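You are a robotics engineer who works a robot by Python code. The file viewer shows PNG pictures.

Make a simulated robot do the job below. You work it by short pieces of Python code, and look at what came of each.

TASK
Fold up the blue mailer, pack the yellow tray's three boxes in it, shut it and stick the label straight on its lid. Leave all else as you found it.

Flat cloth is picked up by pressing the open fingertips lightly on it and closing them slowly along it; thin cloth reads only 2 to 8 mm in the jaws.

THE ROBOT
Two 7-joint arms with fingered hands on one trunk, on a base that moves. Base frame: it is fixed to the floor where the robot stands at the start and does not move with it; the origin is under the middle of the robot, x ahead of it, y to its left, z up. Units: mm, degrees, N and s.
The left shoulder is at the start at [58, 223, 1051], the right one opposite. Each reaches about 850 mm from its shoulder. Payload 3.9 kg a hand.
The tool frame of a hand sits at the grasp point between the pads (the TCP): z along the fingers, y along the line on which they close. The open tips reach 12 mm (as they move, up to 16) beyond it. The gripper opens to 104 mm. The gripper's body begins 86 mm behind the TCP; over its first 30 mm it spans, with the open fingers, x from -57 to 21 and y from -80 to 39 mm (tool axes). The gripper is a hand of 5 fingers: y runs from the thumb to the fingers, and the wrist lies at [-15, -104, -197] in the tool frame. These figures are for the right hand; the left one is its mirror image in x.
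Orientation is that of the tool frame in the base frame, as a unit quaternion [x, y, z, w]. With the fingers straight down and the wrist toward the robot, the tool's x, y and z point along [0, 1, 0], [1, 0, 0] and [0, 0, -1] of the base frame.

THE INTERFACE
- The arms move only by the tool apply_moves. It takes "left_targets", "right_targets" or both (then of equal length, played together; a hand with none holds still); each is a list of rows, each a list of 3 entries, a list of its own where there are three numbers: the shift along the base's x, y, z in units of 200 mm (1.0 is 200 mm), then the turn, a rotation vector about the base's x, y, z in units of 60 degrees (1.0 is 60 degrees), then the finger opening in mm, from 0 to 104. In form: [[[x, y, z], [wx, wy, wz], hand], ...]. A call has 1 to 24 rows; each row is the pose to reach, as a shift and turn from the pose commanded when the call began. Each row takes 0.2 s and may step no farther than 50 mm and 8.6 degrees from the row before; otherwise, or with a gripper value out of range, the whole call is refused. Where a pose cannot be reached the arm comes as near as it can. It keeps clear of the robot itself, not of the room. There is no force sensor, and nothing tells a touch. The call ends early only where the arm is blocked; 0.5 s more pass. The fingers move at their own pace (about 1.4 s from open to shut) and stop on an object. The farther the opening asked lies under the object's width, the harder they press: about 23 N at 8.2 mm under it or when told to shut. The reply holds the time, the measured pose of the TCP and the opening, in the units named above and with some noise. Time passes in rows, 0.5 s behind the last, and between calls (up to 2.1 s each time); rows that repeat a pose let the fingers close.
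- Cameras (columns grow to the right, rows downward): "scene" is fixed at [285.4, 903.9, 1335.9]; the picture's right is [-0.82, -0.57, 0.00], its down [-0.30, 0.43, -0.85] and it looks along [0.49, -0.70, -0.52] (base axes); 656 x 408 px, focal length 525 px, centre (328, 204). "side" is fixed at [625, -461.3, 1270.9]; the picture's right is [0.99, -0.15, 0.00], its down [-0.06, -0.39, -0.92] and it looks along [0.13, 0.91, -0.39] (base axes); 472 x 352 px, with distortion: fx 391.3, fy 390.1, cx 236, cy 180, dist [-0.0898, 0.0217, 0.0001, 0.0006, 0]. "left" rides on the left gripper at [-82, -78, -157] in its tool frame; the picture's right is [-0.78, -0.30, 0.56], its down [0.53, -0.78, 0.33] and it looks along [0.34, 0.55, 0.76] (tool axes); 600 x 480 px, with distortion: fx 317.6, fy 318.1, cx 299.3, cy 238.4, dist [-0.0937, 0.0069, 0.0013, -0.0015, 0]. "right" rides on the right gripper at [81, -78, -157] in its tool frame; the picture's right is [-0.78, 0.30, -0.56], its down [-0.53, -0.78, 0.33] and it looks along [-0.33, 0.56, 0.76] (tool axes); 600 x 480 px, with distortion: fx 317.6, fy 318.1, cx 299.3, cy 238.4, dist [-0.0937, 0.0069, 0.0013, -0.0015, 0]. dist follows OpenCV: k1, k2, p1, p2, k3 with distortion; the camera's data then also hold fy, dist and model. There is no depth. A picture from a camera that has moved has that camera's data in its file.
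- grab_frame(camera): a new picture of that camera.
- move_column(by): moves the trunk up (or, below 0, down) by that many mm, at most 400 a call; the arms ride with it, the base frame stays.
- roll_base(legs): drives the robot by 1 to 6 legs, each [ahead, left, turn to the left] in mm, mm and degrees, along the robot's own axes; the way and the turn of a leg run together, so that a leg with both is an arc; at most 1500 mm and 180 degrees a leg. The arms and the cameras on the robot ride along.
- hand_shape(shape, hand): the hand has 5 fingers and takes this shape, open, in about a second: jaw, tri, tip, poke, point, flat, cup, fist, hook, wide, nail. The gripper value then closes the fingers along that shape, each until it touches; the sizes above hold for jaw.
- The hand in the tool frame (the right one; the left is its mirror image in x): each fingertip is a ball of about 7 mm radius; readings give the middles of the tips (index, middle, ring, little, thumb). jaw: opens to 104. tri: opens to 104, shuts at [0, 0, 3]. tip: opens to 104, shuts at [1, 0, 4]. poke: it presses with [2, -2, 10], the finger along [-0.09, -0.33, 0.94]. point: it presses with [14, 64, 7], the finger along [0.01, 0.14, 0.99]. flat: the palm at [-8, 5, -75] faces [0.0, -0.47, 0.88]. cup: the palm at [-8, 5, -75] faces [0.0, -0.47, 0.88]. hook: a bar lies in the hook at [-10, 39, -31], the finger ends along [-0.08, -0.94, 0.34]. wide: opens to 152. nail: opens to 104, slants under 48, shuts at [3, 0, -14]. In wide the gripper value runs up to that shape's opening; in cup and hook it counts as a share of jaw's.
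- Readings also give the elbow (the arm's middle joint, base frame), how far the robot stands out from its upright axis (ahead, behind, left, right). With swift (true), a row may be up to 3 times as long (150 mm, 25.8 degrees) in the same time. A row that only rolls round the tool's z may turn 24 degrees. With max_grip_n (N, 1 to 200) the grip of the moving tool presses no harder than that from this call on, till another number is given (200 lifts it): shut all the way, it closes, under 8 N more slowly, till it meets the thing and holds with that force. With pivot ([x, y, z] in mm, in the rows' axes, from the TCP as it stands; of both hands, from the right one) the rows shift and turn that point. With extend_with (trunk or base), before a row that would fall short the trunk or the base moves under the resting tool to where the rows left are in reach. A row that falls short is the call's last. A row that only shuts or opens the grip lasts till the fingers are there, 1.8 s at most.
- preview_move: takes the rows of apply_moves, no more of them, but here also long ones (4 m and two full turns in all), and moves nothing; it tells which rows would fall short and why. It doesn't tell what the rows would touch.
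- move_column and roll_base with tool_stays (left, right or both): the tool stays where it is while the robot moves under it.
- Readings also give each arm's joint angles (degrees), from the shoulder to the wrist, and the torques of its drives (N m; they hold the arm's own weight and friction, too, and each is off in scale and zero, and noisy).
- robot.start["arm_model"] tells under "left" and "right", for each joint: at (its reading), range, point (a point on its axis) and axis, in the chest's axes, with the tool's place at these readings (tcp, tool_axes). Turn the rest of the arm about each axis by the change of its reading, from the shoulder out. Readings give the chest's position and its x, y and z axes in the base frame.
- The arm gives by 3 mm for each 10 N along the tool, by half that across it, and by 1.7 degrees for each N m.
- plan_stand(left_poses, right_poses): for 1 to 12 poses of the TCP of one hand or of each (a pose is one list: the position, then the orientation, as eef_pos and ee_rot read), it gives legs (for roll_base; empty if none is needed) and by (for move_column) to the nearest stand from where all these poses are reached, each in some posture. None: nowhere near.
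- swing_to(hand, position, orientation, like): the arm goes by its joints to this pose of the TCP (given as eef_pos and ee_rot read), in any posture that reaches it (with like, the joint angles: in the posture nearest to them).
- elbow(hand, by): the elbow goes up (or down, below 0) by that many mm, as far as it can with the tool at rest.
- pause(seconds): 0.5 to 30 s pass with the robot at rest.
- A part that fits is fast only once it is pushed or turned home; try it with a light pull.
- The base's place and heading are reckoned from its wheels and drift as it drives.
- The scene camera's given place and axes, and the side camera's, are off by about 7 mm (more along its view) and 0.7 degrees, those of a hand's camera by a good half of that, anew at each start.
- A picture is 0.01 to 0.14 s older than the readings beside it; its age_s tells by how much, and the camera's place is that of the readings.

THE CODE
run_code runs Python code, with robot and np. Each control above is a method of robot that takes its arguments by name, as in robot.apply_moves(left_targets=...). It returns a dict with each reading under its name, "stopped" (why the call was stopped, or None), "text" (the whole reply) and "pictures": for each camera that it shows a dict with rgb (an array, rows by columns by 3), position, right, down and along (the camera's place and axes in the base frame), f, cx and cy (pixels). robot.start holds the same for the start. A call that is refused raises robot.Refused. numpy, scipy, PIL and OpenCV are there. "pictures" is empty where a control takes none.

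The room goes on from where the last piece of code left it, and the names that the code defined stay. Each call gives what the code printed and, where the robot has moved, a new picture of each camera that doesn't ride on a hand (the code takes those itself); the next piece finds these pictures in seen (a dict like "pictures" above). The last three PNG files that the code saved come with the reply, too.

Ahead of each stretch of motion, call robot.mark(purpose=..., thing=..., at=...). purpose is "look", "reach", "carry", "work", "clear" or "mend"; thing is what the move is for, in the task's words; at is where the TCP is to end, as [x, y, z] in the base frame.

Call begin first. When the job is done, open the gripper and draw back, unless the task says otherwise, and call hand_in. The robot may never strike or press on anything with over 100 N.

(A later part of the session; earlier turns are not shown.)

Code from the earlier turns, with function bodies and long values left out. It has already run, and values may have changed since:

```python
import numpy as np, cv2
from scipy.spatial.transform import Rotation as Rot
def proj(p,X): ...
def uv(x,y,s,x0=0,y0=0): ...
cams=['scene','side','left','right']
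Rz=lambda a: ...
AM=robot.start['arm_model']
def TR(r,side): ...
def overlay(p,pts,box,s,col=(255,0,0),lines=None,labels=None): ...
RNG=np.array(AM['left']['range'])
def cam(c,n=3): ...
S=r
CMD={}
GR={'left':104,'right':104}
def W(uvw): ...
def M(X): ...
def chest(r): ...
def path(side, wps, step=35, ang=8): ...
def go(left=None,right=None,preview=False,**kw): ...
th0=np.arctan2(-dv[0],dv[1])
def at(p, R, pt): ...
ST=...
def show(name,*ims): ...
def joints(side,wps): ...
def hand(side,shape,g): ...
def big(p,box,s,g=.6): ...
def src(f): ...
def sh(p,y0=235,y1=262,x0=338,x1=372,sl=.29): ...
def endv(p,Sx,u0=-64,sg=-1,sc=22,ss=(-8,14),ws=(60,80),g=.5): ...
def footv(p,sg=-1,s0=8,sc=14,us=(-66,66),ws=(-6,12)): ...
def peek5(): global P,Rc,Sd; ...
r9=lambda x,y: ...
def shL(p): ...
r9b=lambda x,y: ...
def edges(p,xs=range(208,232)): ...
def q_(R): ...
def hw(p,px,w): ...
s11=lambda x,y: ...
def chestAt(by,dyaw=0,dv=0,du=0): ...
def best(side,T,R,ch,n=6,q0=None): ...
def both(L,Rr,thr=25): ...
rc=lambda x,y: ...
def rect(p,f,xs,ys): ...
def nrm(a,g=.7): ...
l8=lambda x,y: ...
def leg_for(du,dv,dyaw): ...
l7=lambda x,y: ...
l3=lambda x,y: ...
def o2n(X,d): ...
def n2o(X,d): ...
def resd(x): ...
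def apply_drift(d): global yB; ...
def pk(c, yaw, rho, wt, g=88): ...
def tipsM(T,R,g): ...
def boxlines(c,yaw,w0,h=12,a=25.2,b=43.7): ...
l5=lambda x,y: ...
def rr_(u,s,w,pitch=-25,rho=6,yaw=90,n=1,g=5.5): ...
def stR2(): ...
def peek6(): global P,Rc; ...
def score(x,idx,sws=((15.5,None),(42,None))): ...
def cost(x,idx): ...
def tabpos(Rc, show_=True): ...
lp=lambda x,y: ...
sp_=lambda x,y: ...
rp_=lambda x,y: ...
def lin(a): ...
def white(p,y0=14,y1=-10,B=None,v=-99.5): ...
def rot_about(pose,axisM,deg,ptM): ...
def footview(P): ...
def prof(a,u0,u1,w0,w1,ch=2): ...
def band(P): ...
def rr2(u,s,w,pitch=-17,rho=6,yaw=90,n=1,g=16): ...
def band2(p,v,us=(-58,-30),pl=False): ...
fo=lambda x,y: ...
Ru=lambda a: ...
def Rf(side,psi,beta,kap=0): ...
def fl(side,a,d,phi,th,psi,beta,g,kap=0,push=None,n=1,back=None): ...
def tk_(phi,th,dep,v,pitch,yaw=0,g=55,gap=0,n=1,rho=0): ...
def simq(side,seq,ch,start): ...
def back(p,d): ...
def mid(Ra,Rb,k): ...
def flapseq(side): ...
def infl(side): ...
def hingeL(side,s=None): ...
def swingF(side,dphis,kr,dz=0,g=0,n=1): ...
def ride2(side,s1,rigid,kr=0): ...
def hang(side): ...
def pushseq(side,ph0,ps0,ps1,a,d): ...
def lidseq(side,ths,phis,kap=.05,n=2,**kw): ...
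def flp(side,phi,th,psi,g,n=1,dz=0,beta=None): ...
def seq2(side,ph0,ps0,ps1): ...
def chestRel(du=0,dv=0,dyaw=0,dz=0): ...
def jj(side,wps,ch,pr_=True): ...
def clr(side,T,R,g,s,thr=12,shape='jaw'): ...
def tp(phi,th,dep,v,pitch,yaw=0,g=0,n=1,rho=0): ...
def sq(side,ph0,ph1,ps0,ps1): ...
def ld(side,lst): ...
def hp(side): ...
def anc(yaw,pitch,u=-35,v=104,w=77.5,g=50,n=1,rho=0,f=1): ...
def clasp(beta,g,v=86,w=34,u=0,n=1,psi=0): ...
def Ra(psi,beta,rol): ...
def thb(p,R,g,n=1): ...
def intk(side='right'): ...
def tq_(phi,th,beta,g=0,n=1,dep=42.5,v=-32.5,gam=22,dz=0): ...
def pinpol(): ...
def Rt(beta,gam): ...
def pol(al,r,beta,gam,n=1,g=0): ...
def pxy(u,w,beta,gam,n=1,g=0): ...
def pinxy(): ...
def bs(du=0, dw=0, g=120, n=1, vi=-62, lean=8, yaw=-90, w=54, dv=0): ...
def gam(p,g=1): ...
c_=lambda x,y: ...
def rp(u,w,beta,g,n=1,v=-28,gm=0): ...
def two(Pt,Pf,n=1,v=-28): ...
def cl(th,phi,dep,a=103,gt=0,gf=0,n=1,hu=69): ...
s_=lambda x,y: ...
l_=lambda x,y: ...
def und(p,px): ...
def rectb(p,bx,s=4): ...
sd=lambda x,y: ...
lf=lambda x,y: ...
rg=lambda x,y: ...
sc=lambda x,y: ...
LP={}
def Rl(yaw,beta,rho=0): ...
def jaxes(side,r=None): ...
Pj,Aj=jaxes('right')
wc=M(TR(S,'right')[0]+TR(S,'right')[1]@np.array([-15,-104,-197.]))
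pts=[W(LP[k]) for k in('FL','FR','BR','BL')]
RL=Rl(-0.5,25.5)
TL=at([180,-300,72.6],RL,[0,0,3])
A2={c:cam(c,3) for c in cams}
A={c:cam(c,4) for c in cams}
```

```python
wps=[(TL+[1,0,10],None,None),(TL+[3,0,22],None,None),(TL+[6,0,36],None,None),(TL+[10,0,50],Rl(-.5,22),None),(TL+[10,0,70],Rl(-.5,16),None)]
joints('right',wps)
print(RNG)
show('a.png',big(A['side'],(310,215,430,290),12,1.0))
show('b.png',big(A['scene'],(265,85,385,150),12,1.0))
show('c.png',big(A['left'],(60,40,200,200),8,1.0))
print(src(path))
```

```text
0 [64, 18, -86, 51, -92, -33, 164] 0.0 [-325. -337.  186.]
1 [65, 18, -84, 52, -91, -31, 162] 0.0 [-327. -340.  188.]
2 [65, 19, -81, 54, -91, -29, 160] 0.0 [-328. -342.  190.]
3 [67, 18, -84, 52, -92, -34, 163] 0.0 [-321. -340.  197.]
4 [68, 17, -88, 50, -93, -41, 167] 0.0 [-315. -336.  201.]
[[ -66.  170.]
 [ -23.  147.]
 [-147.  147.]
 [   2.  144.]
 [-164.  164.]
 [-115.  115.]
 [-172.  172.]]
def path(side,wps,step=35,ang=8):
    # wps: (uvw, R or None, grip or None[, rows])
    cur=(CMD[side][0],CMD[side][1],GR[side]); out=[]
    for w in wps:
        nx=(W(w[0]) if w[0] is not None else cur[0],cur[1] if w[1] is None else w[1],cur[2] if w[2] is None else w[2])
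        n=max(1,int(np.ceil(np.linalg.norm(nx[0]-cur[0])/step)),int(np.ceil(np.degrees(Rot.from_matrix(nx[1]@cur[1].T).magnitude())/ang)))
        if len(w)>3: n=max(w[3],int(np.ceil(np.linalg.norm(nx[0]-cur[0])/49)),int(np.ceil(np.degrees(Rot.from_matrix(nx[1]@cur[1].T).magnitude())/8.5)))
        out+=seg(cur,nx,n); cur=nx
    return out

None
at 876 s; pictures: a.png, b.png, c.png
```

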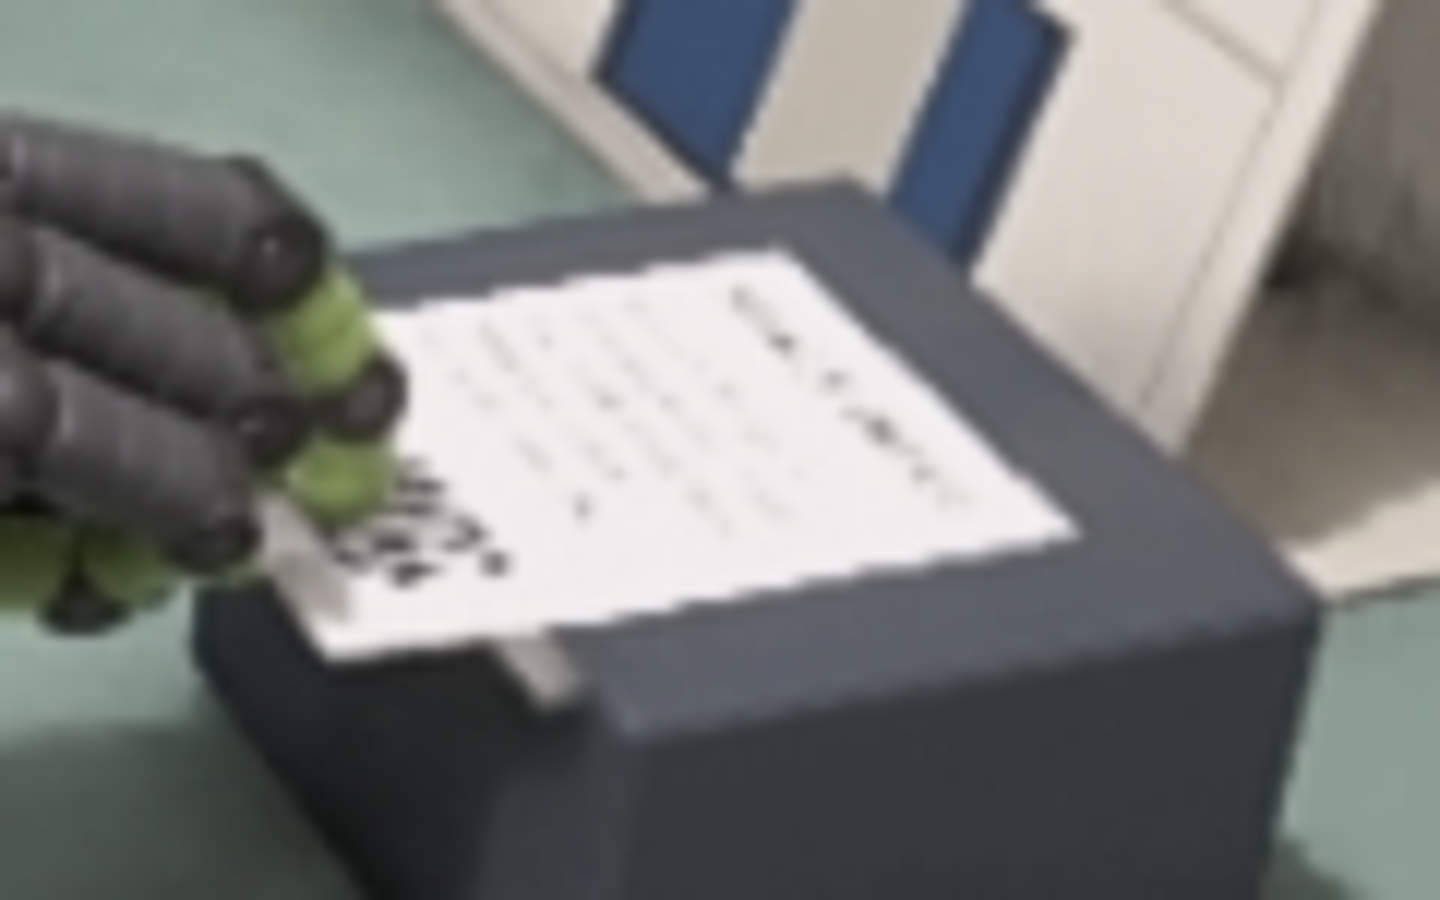

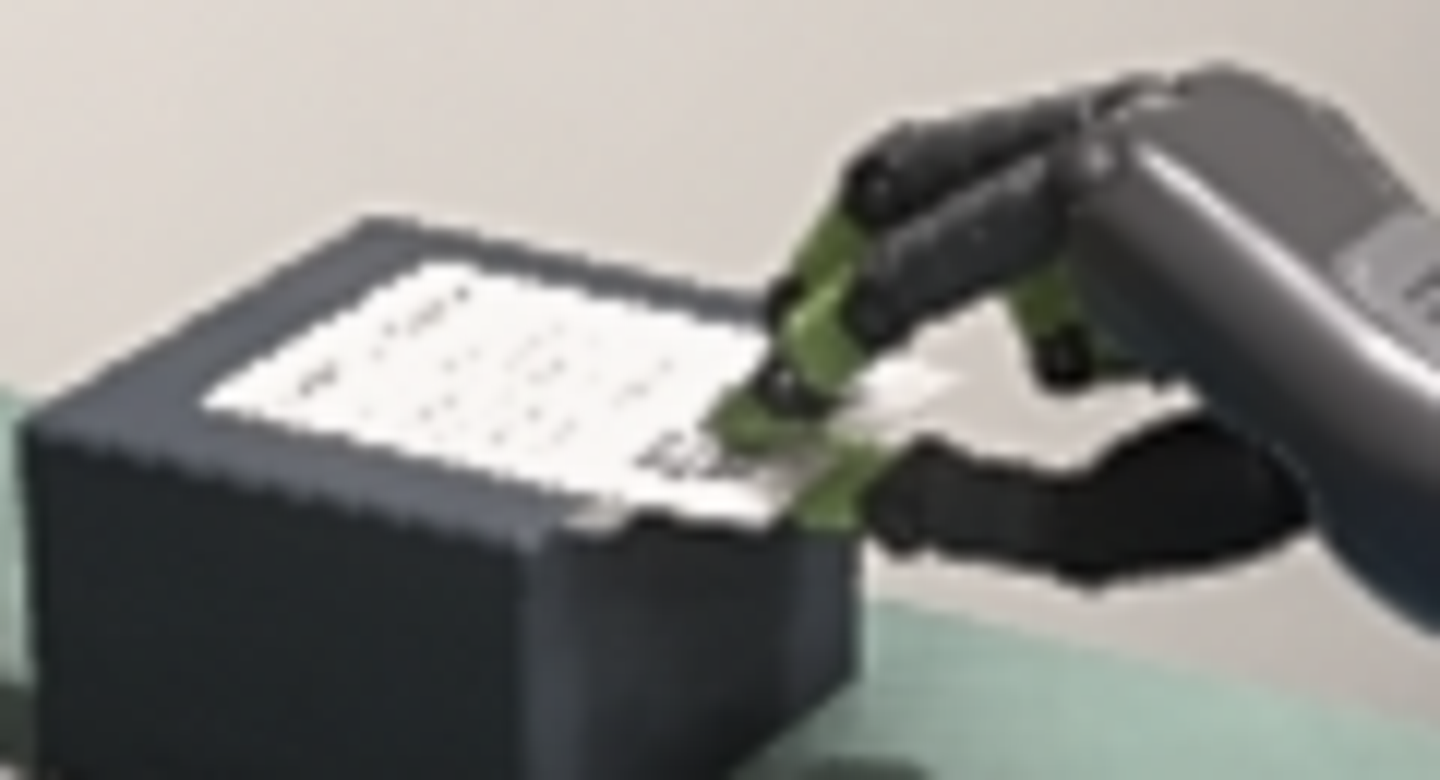

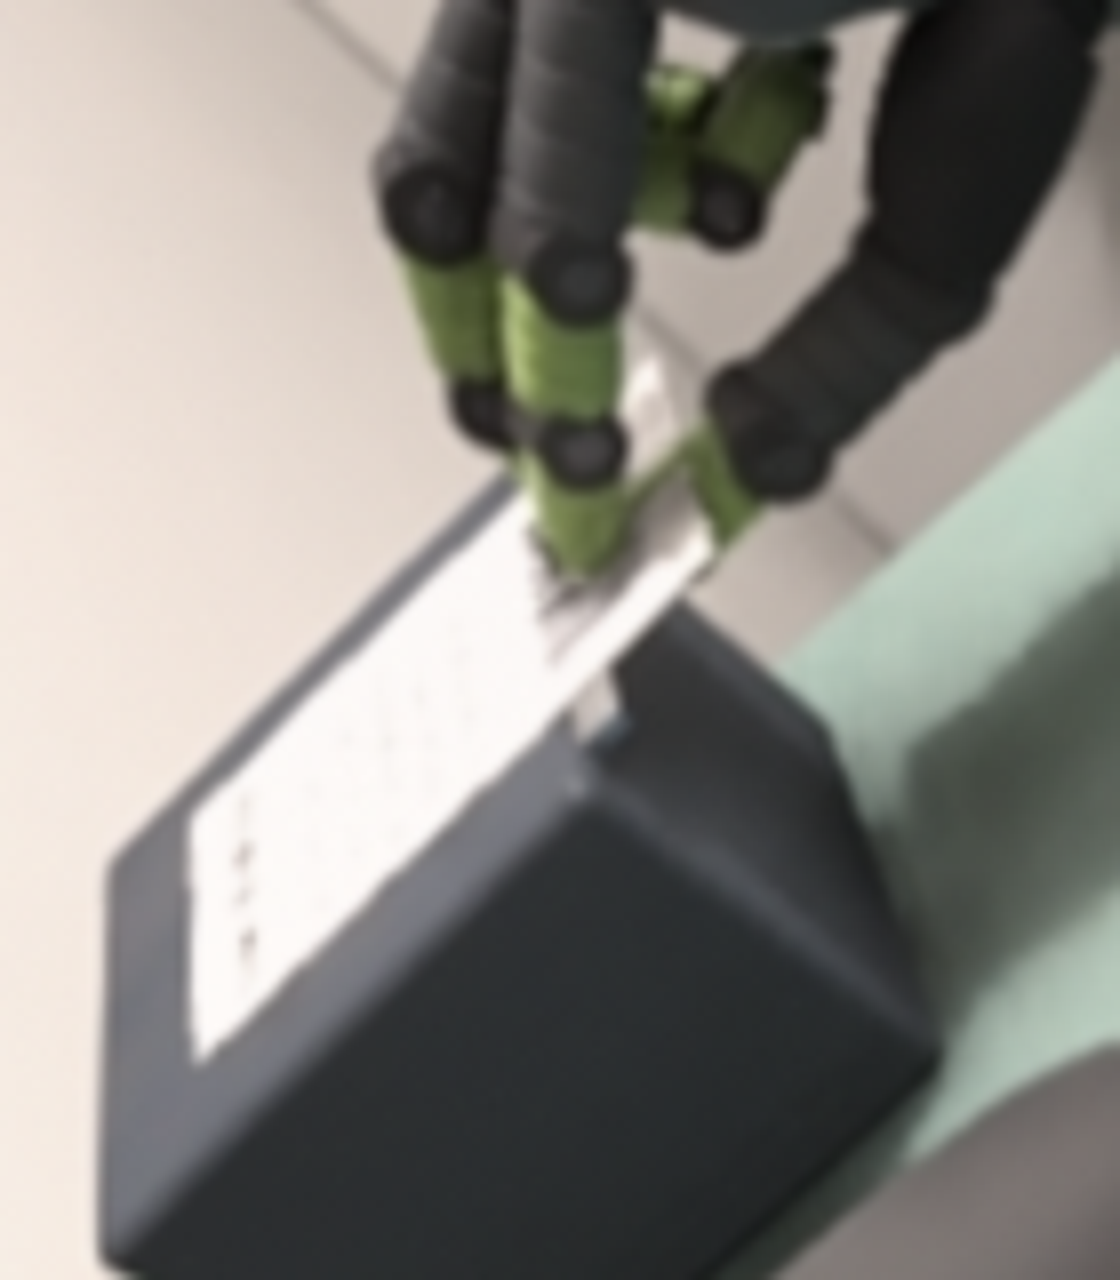

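```python
robot.mark(purpose='work',thing='label (peel it off the dispenser)',at=W(TL+[4,0,28]).tolist())
r=go(right=[(TL+[.5,0,6],None,None),(TL+[1.5,0,13],None,None),(TL+[2.5,0,20],None,None),(TL+[4,0,28],None,None)])
A={c:cam(c,4) for c in cams}
show('a.png',big(A['side'],(290,195,430,300),12,1.0))
show('b.png',big(A['scene'],(255,70,395,165),8,1.0),big(A['right'],(180,160,380,360),4,.7))
show('c.png',big(A['left'],(50,20,210,220),6,1.0))
```

```text
left tcp [113.46  36.45  54.31] err [ 0.11 -1.05  0.2 ] 0.1deg g 122.2 q [ 62.  42. -52.  72.  96. -80. -50.] tq [17.88, 3.19, 6.61, 2.49, 0.81, 0.54, -0.2]
   tips [[95.0, -29.0, 56.7], [112.4, -32.6, 52.7], [129.9, -35.8, 55.0], [148.2, -34.7, 71.6], [125.3, 102.1, 57.4]]
right tcp [ 181.28 -300.95  102.01] err [-0.02 -0.97  0.12] 0.2deg g 0.1 q [ 61.  18. -75.  54. -97. -27. 161.] tq [18.34, 2.02, 5.4, 4.77, -0.11, -0.88, 0.17]
   tips [[187.3, -292.0, 105.3], [187.3, -310.2, 106.0], [120.2, -325.5, 125.2], [115.0, -336.9, 127.5], [180.7, -301.1, 95.4]]
  >> right joints allow a turn about the tool's z of: [220.0, -20.0]
at 878 s; pictures: scene, side, a.png, b.png, c.png
```

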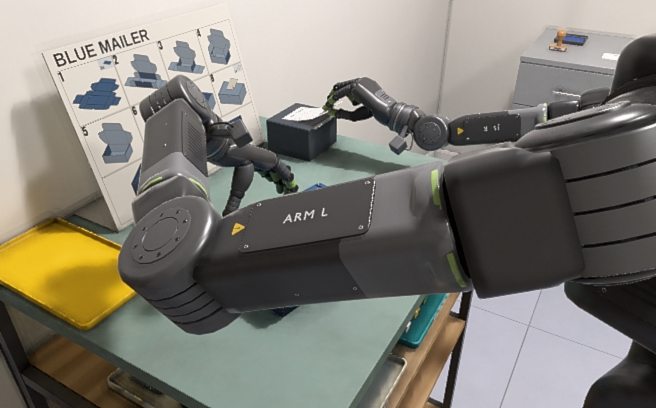

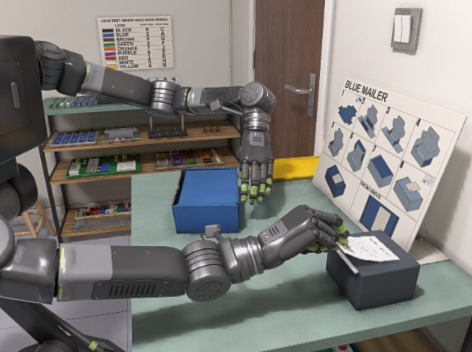

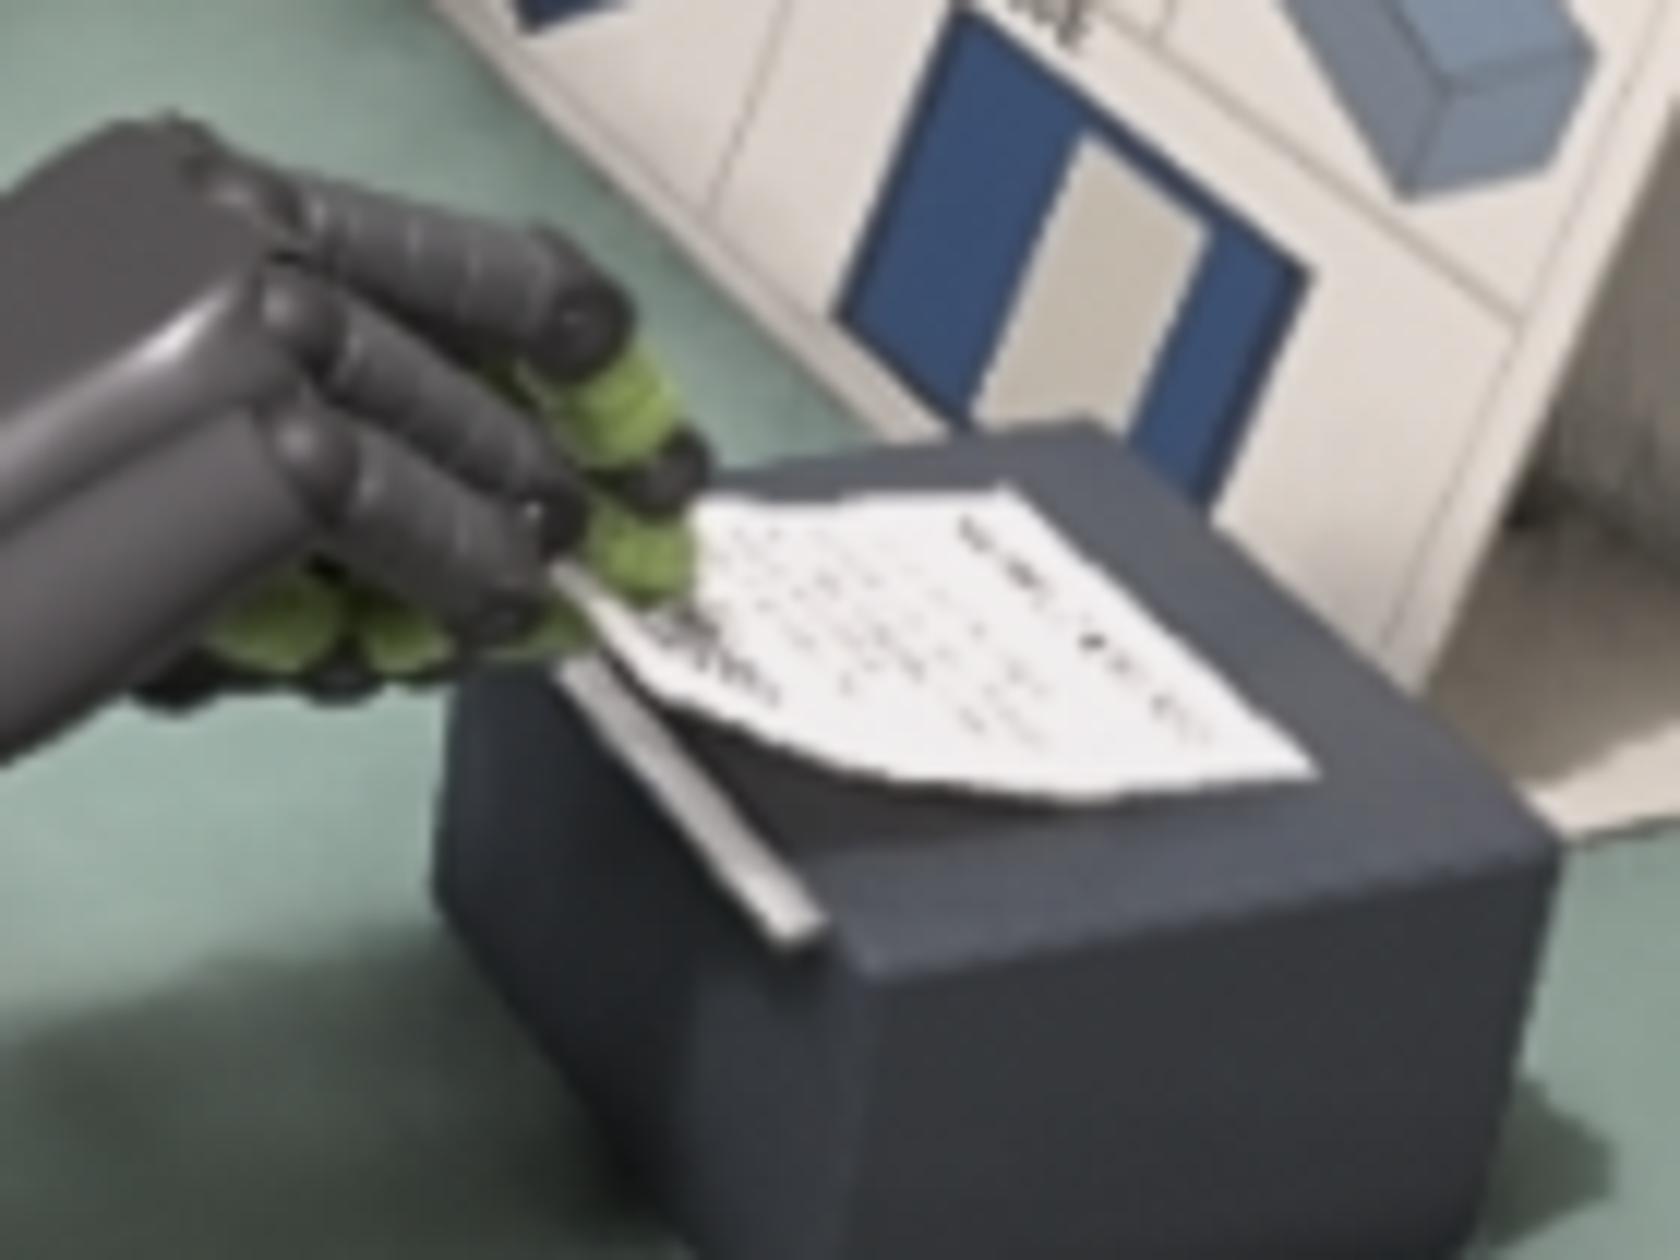

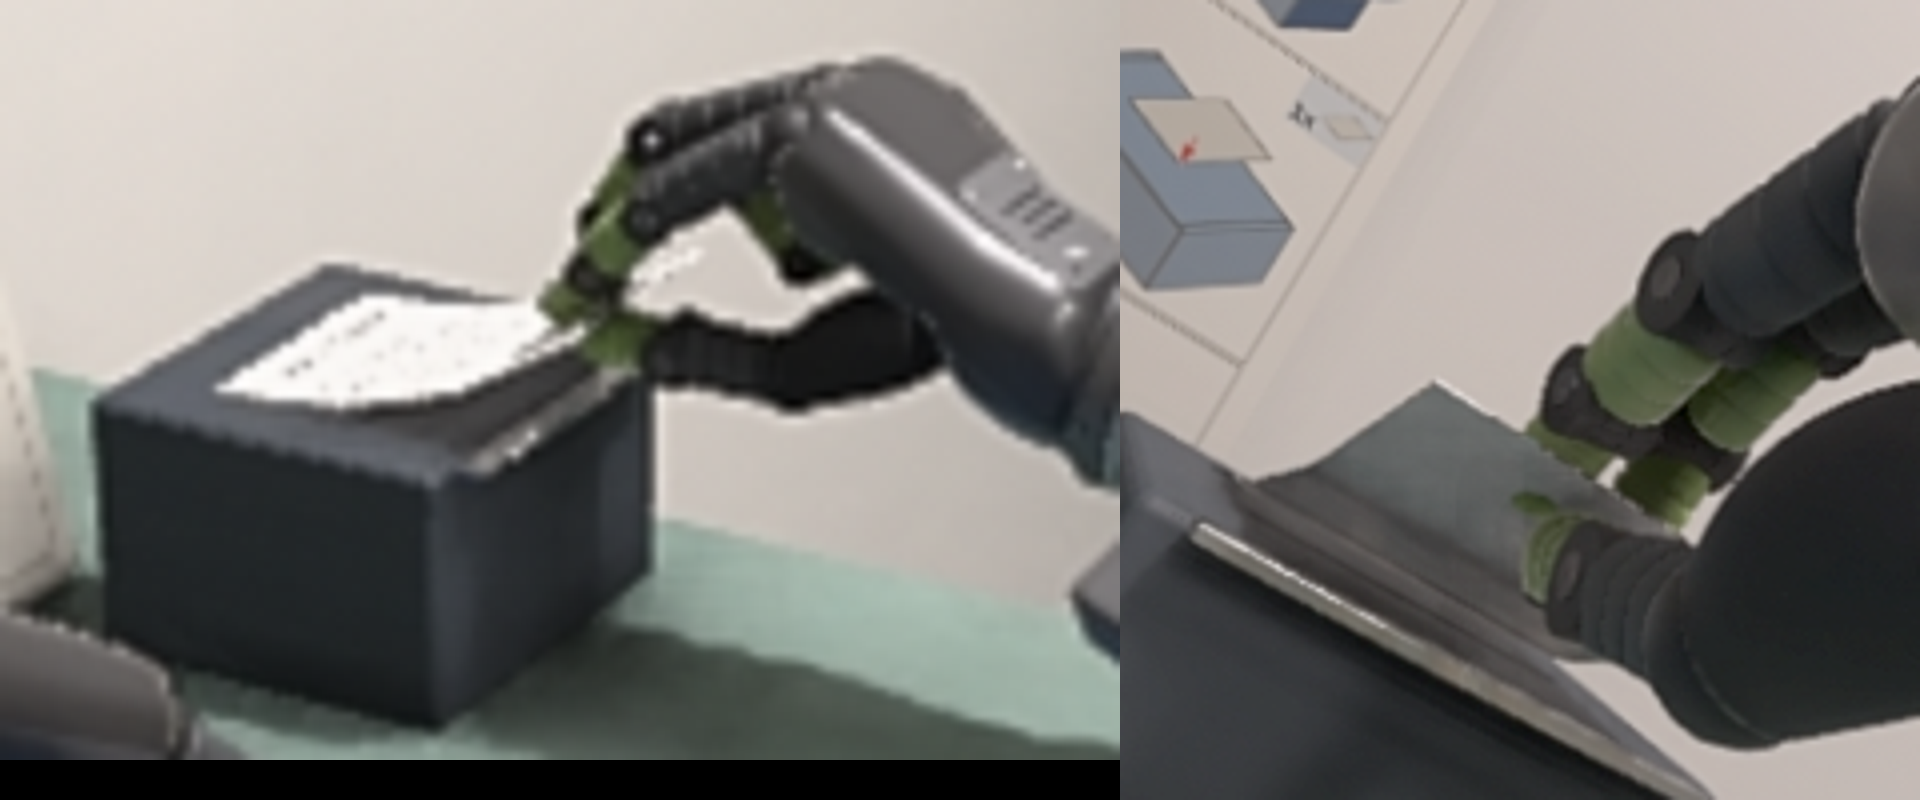

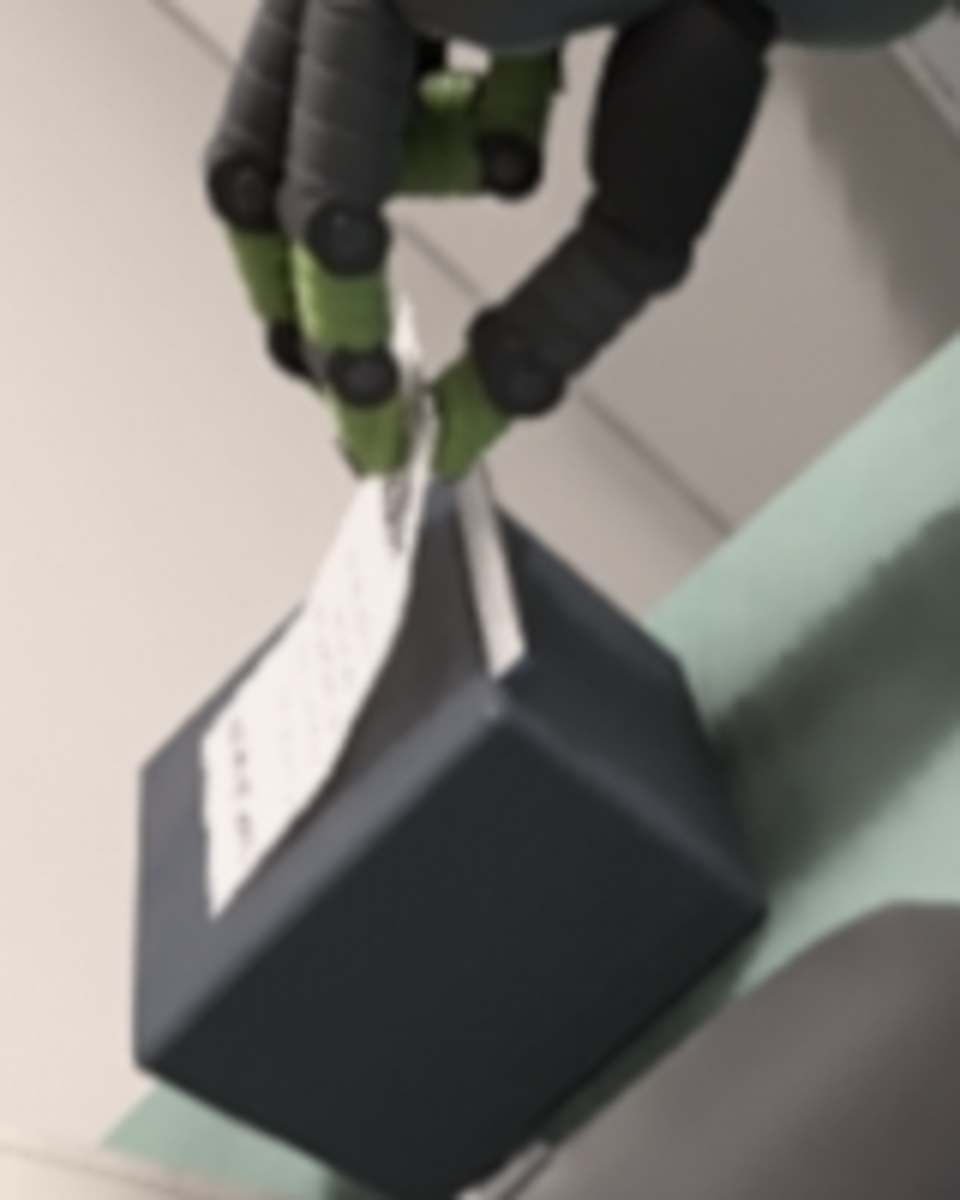

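```python
robot.mark(purpose='work',thing='label (peel it off the dispenser)',at=W(TL+[15,0,72]).tolist())
r=go(right=[(TL+[8,0,37],None,None),(TL+[12,0,46],Rl(-.5,25),None),(TL+[14,0,55],Rl(-.5,24),None),(TL+[15,0,63],Rl(-.5,23),None),(TL+[15,0,72],Rl(-.5,22),None)])
A={c:cam(c,4) for c in cams}
show('a.png',big(A['side'],(290,175,430,300),10,1.0))
show('b.png',big(A['scene'],(255,50,395,165),8,1.0),big(A['right'],(180,160,380,360),4,.7))
show('c.png',big(A['left'],(30,0,210,220),5,1.0))
```

```text
left tcp [113.36  36.46  54.41] err [ 0.01 -1.05  0.3 ] 0.1deg g 122.2 q [ 62.  42. -52.  72.  96. -80. -50.] tq [18.03, 3.95, 6.75, 2.65, 0.76, 0.54, -0.2]
   tips [[94.9, -29.0, 56.8], [112.3, -32.6, 52.8], [129.8, -35.7, 55.1], [148.1, -34.7, 71.7], [125.2, 102.1, 57.5]]
right tcp [ 191.93 -300.76  146.51] err [-0.36 -0.78  0.62] 0.3deg g 0.1 q [ 64.  18. -74.  55. -97. -27. 160.] tq [18.37, 1.17, 5.26, 3.99, -0.28, -0.98, 0.09]
   tips [[197.8, -291.8, 150.2], [197.7, -310.0, 150.8], [129.5, -325.2, 166.0], [124.3, -336.7, 167.9], [191.8, -300.9, 139.9]]
  >> right joints allow a turn about the tool's z of: [220.0, -20.0]
at 879 s; pictures: scene, side, a.png, b.png, c.png
```

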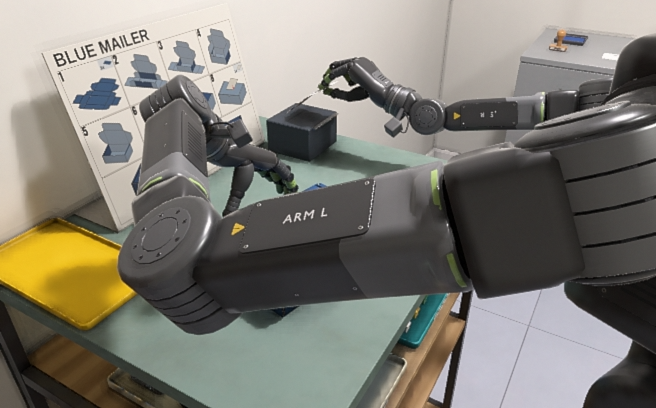

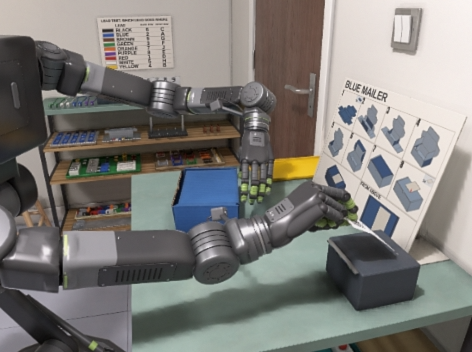

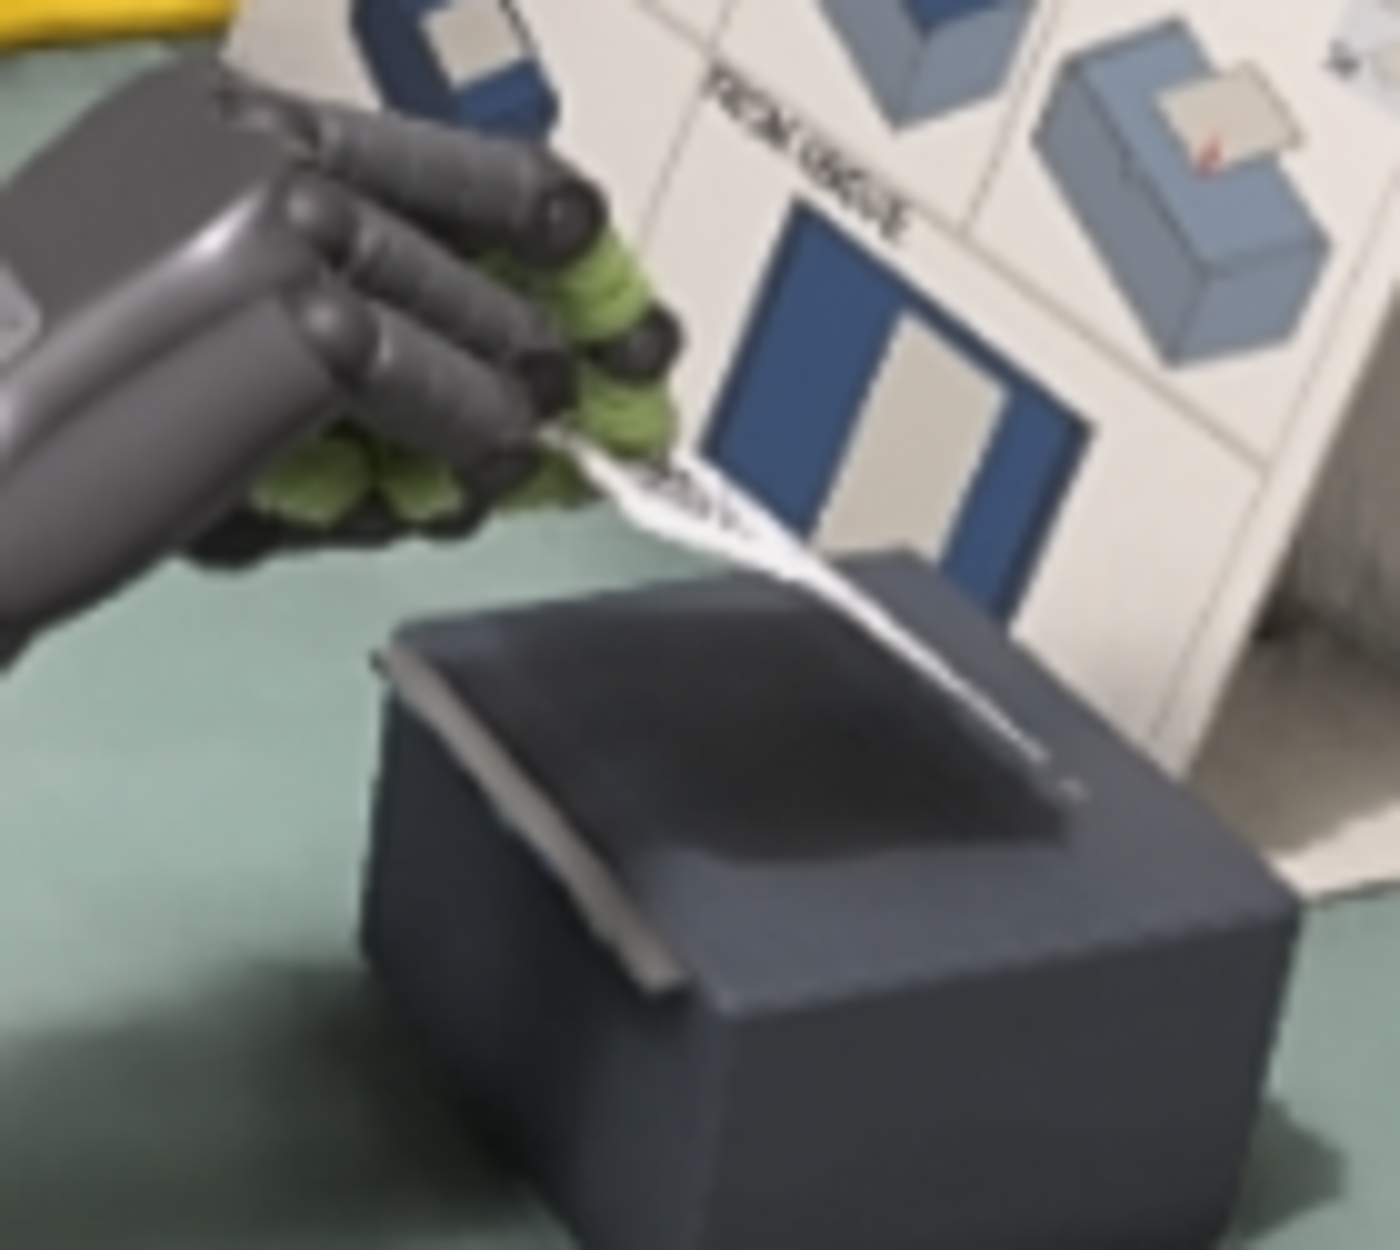

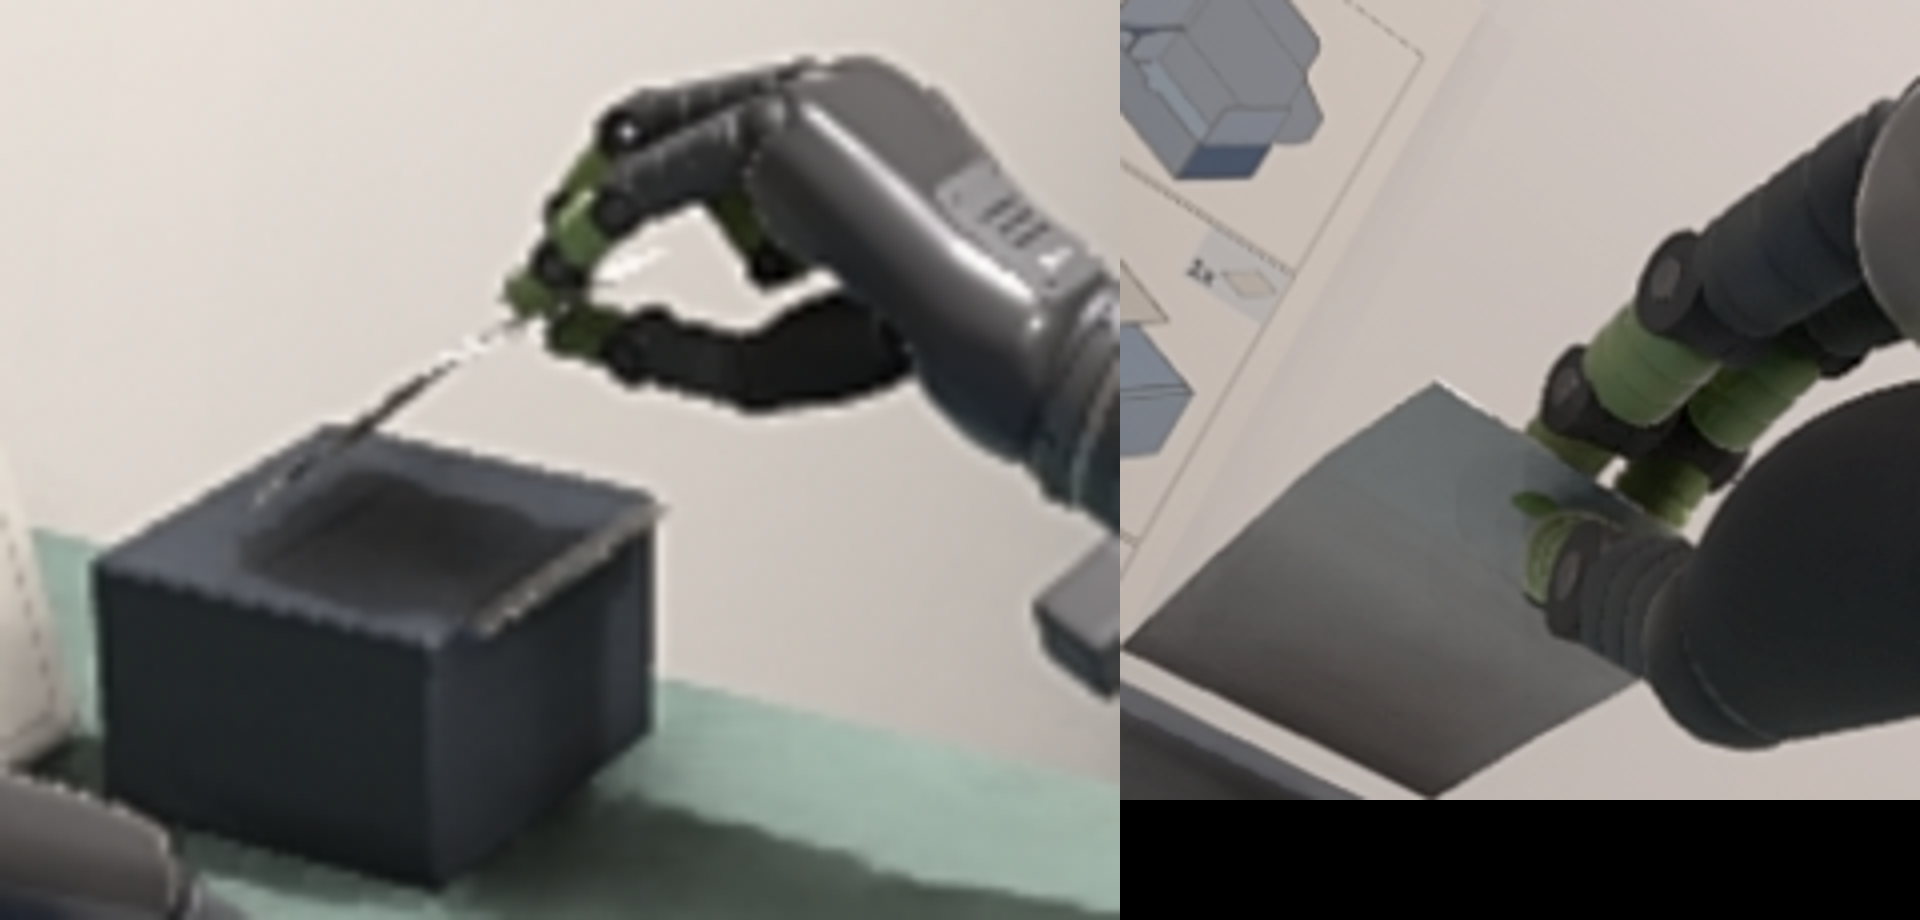

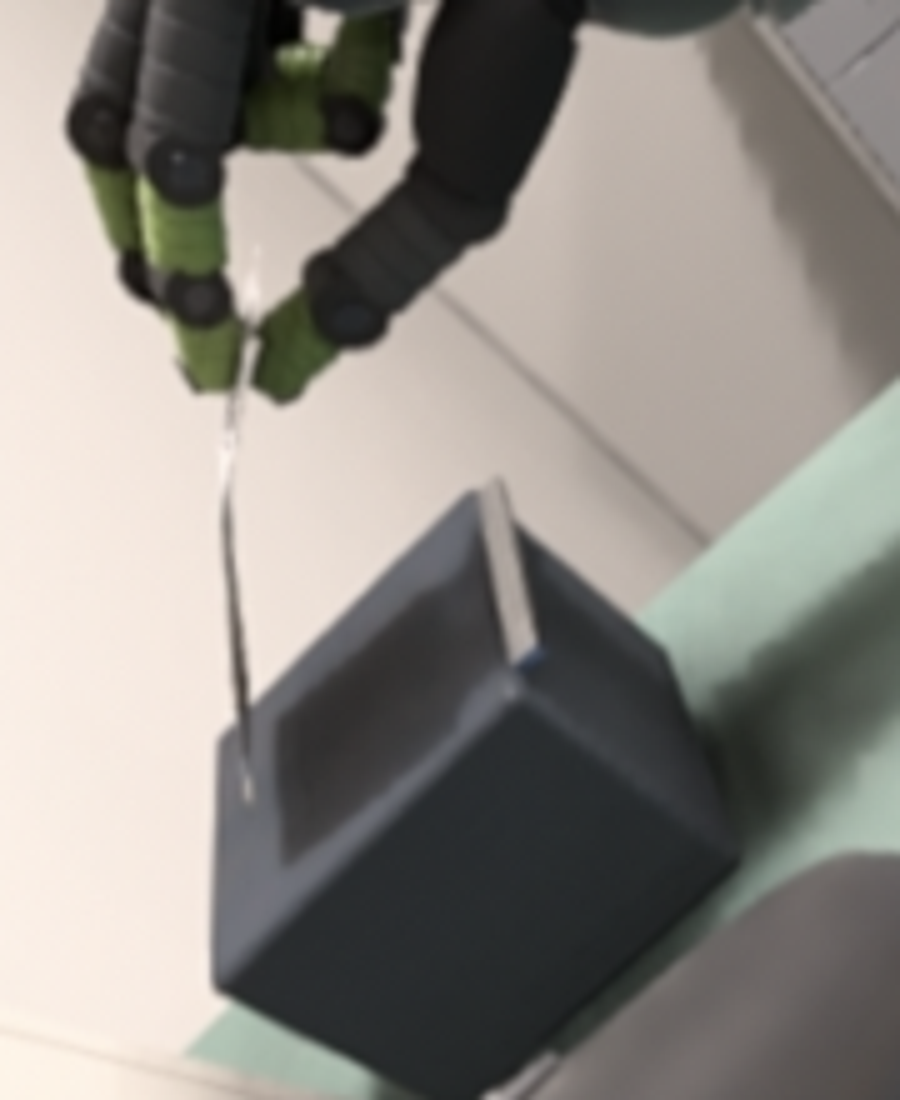

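```python
show('a.png',big(A['right'],(170,230,350,375),10,.6))
show('b.png',big(A['left'],(50,35,110,175),10,1.3),big(A['scene'],(275,70,345,125),14,1.3))
show('c.png',big(A['side'],(335,208,410,262),22,1.3))
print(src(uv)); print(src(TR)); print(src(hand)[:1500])
```

```text
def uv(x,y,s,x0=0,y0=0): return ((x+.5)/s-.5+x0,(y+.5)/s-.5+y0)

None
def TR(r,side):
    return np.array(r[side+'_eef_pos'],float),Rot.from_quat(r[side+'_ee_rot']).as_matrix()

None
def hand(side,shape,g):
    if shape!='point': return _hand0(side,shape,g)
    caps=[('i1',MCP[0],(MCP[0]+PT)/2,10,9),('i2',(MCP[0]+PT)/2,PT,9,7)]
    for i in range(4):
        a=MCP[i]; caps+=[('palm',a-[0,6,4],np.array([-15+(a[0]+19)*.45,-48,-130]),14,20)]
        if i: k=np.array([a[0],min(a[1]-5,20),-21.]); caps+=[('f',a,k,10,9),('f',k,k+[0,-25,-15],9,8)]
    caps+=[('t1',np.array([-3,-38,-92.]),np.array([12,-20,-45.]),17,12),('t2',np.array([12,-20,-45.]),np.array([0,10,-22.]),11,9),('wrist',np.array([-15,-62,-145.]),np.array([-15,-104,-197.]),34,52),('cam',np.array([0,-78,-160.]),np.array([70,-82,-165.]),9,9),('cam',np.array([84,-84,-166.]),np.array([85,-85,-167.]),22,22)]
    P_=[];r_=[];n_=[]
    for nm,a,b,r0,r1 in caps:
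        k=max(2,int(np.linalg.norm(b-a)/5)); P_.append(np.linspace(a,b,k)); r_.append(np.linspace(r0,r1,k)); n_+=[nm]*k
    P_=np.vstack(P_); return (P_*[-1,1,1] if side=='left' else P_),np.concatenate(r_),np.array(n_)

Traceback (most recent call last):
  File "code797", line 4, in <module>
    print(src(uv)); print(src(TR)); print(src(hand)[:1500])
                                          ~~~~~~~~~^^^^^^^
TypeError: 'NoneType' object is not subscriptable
at 879 s; pictures: a.png, b.png, c.png
```

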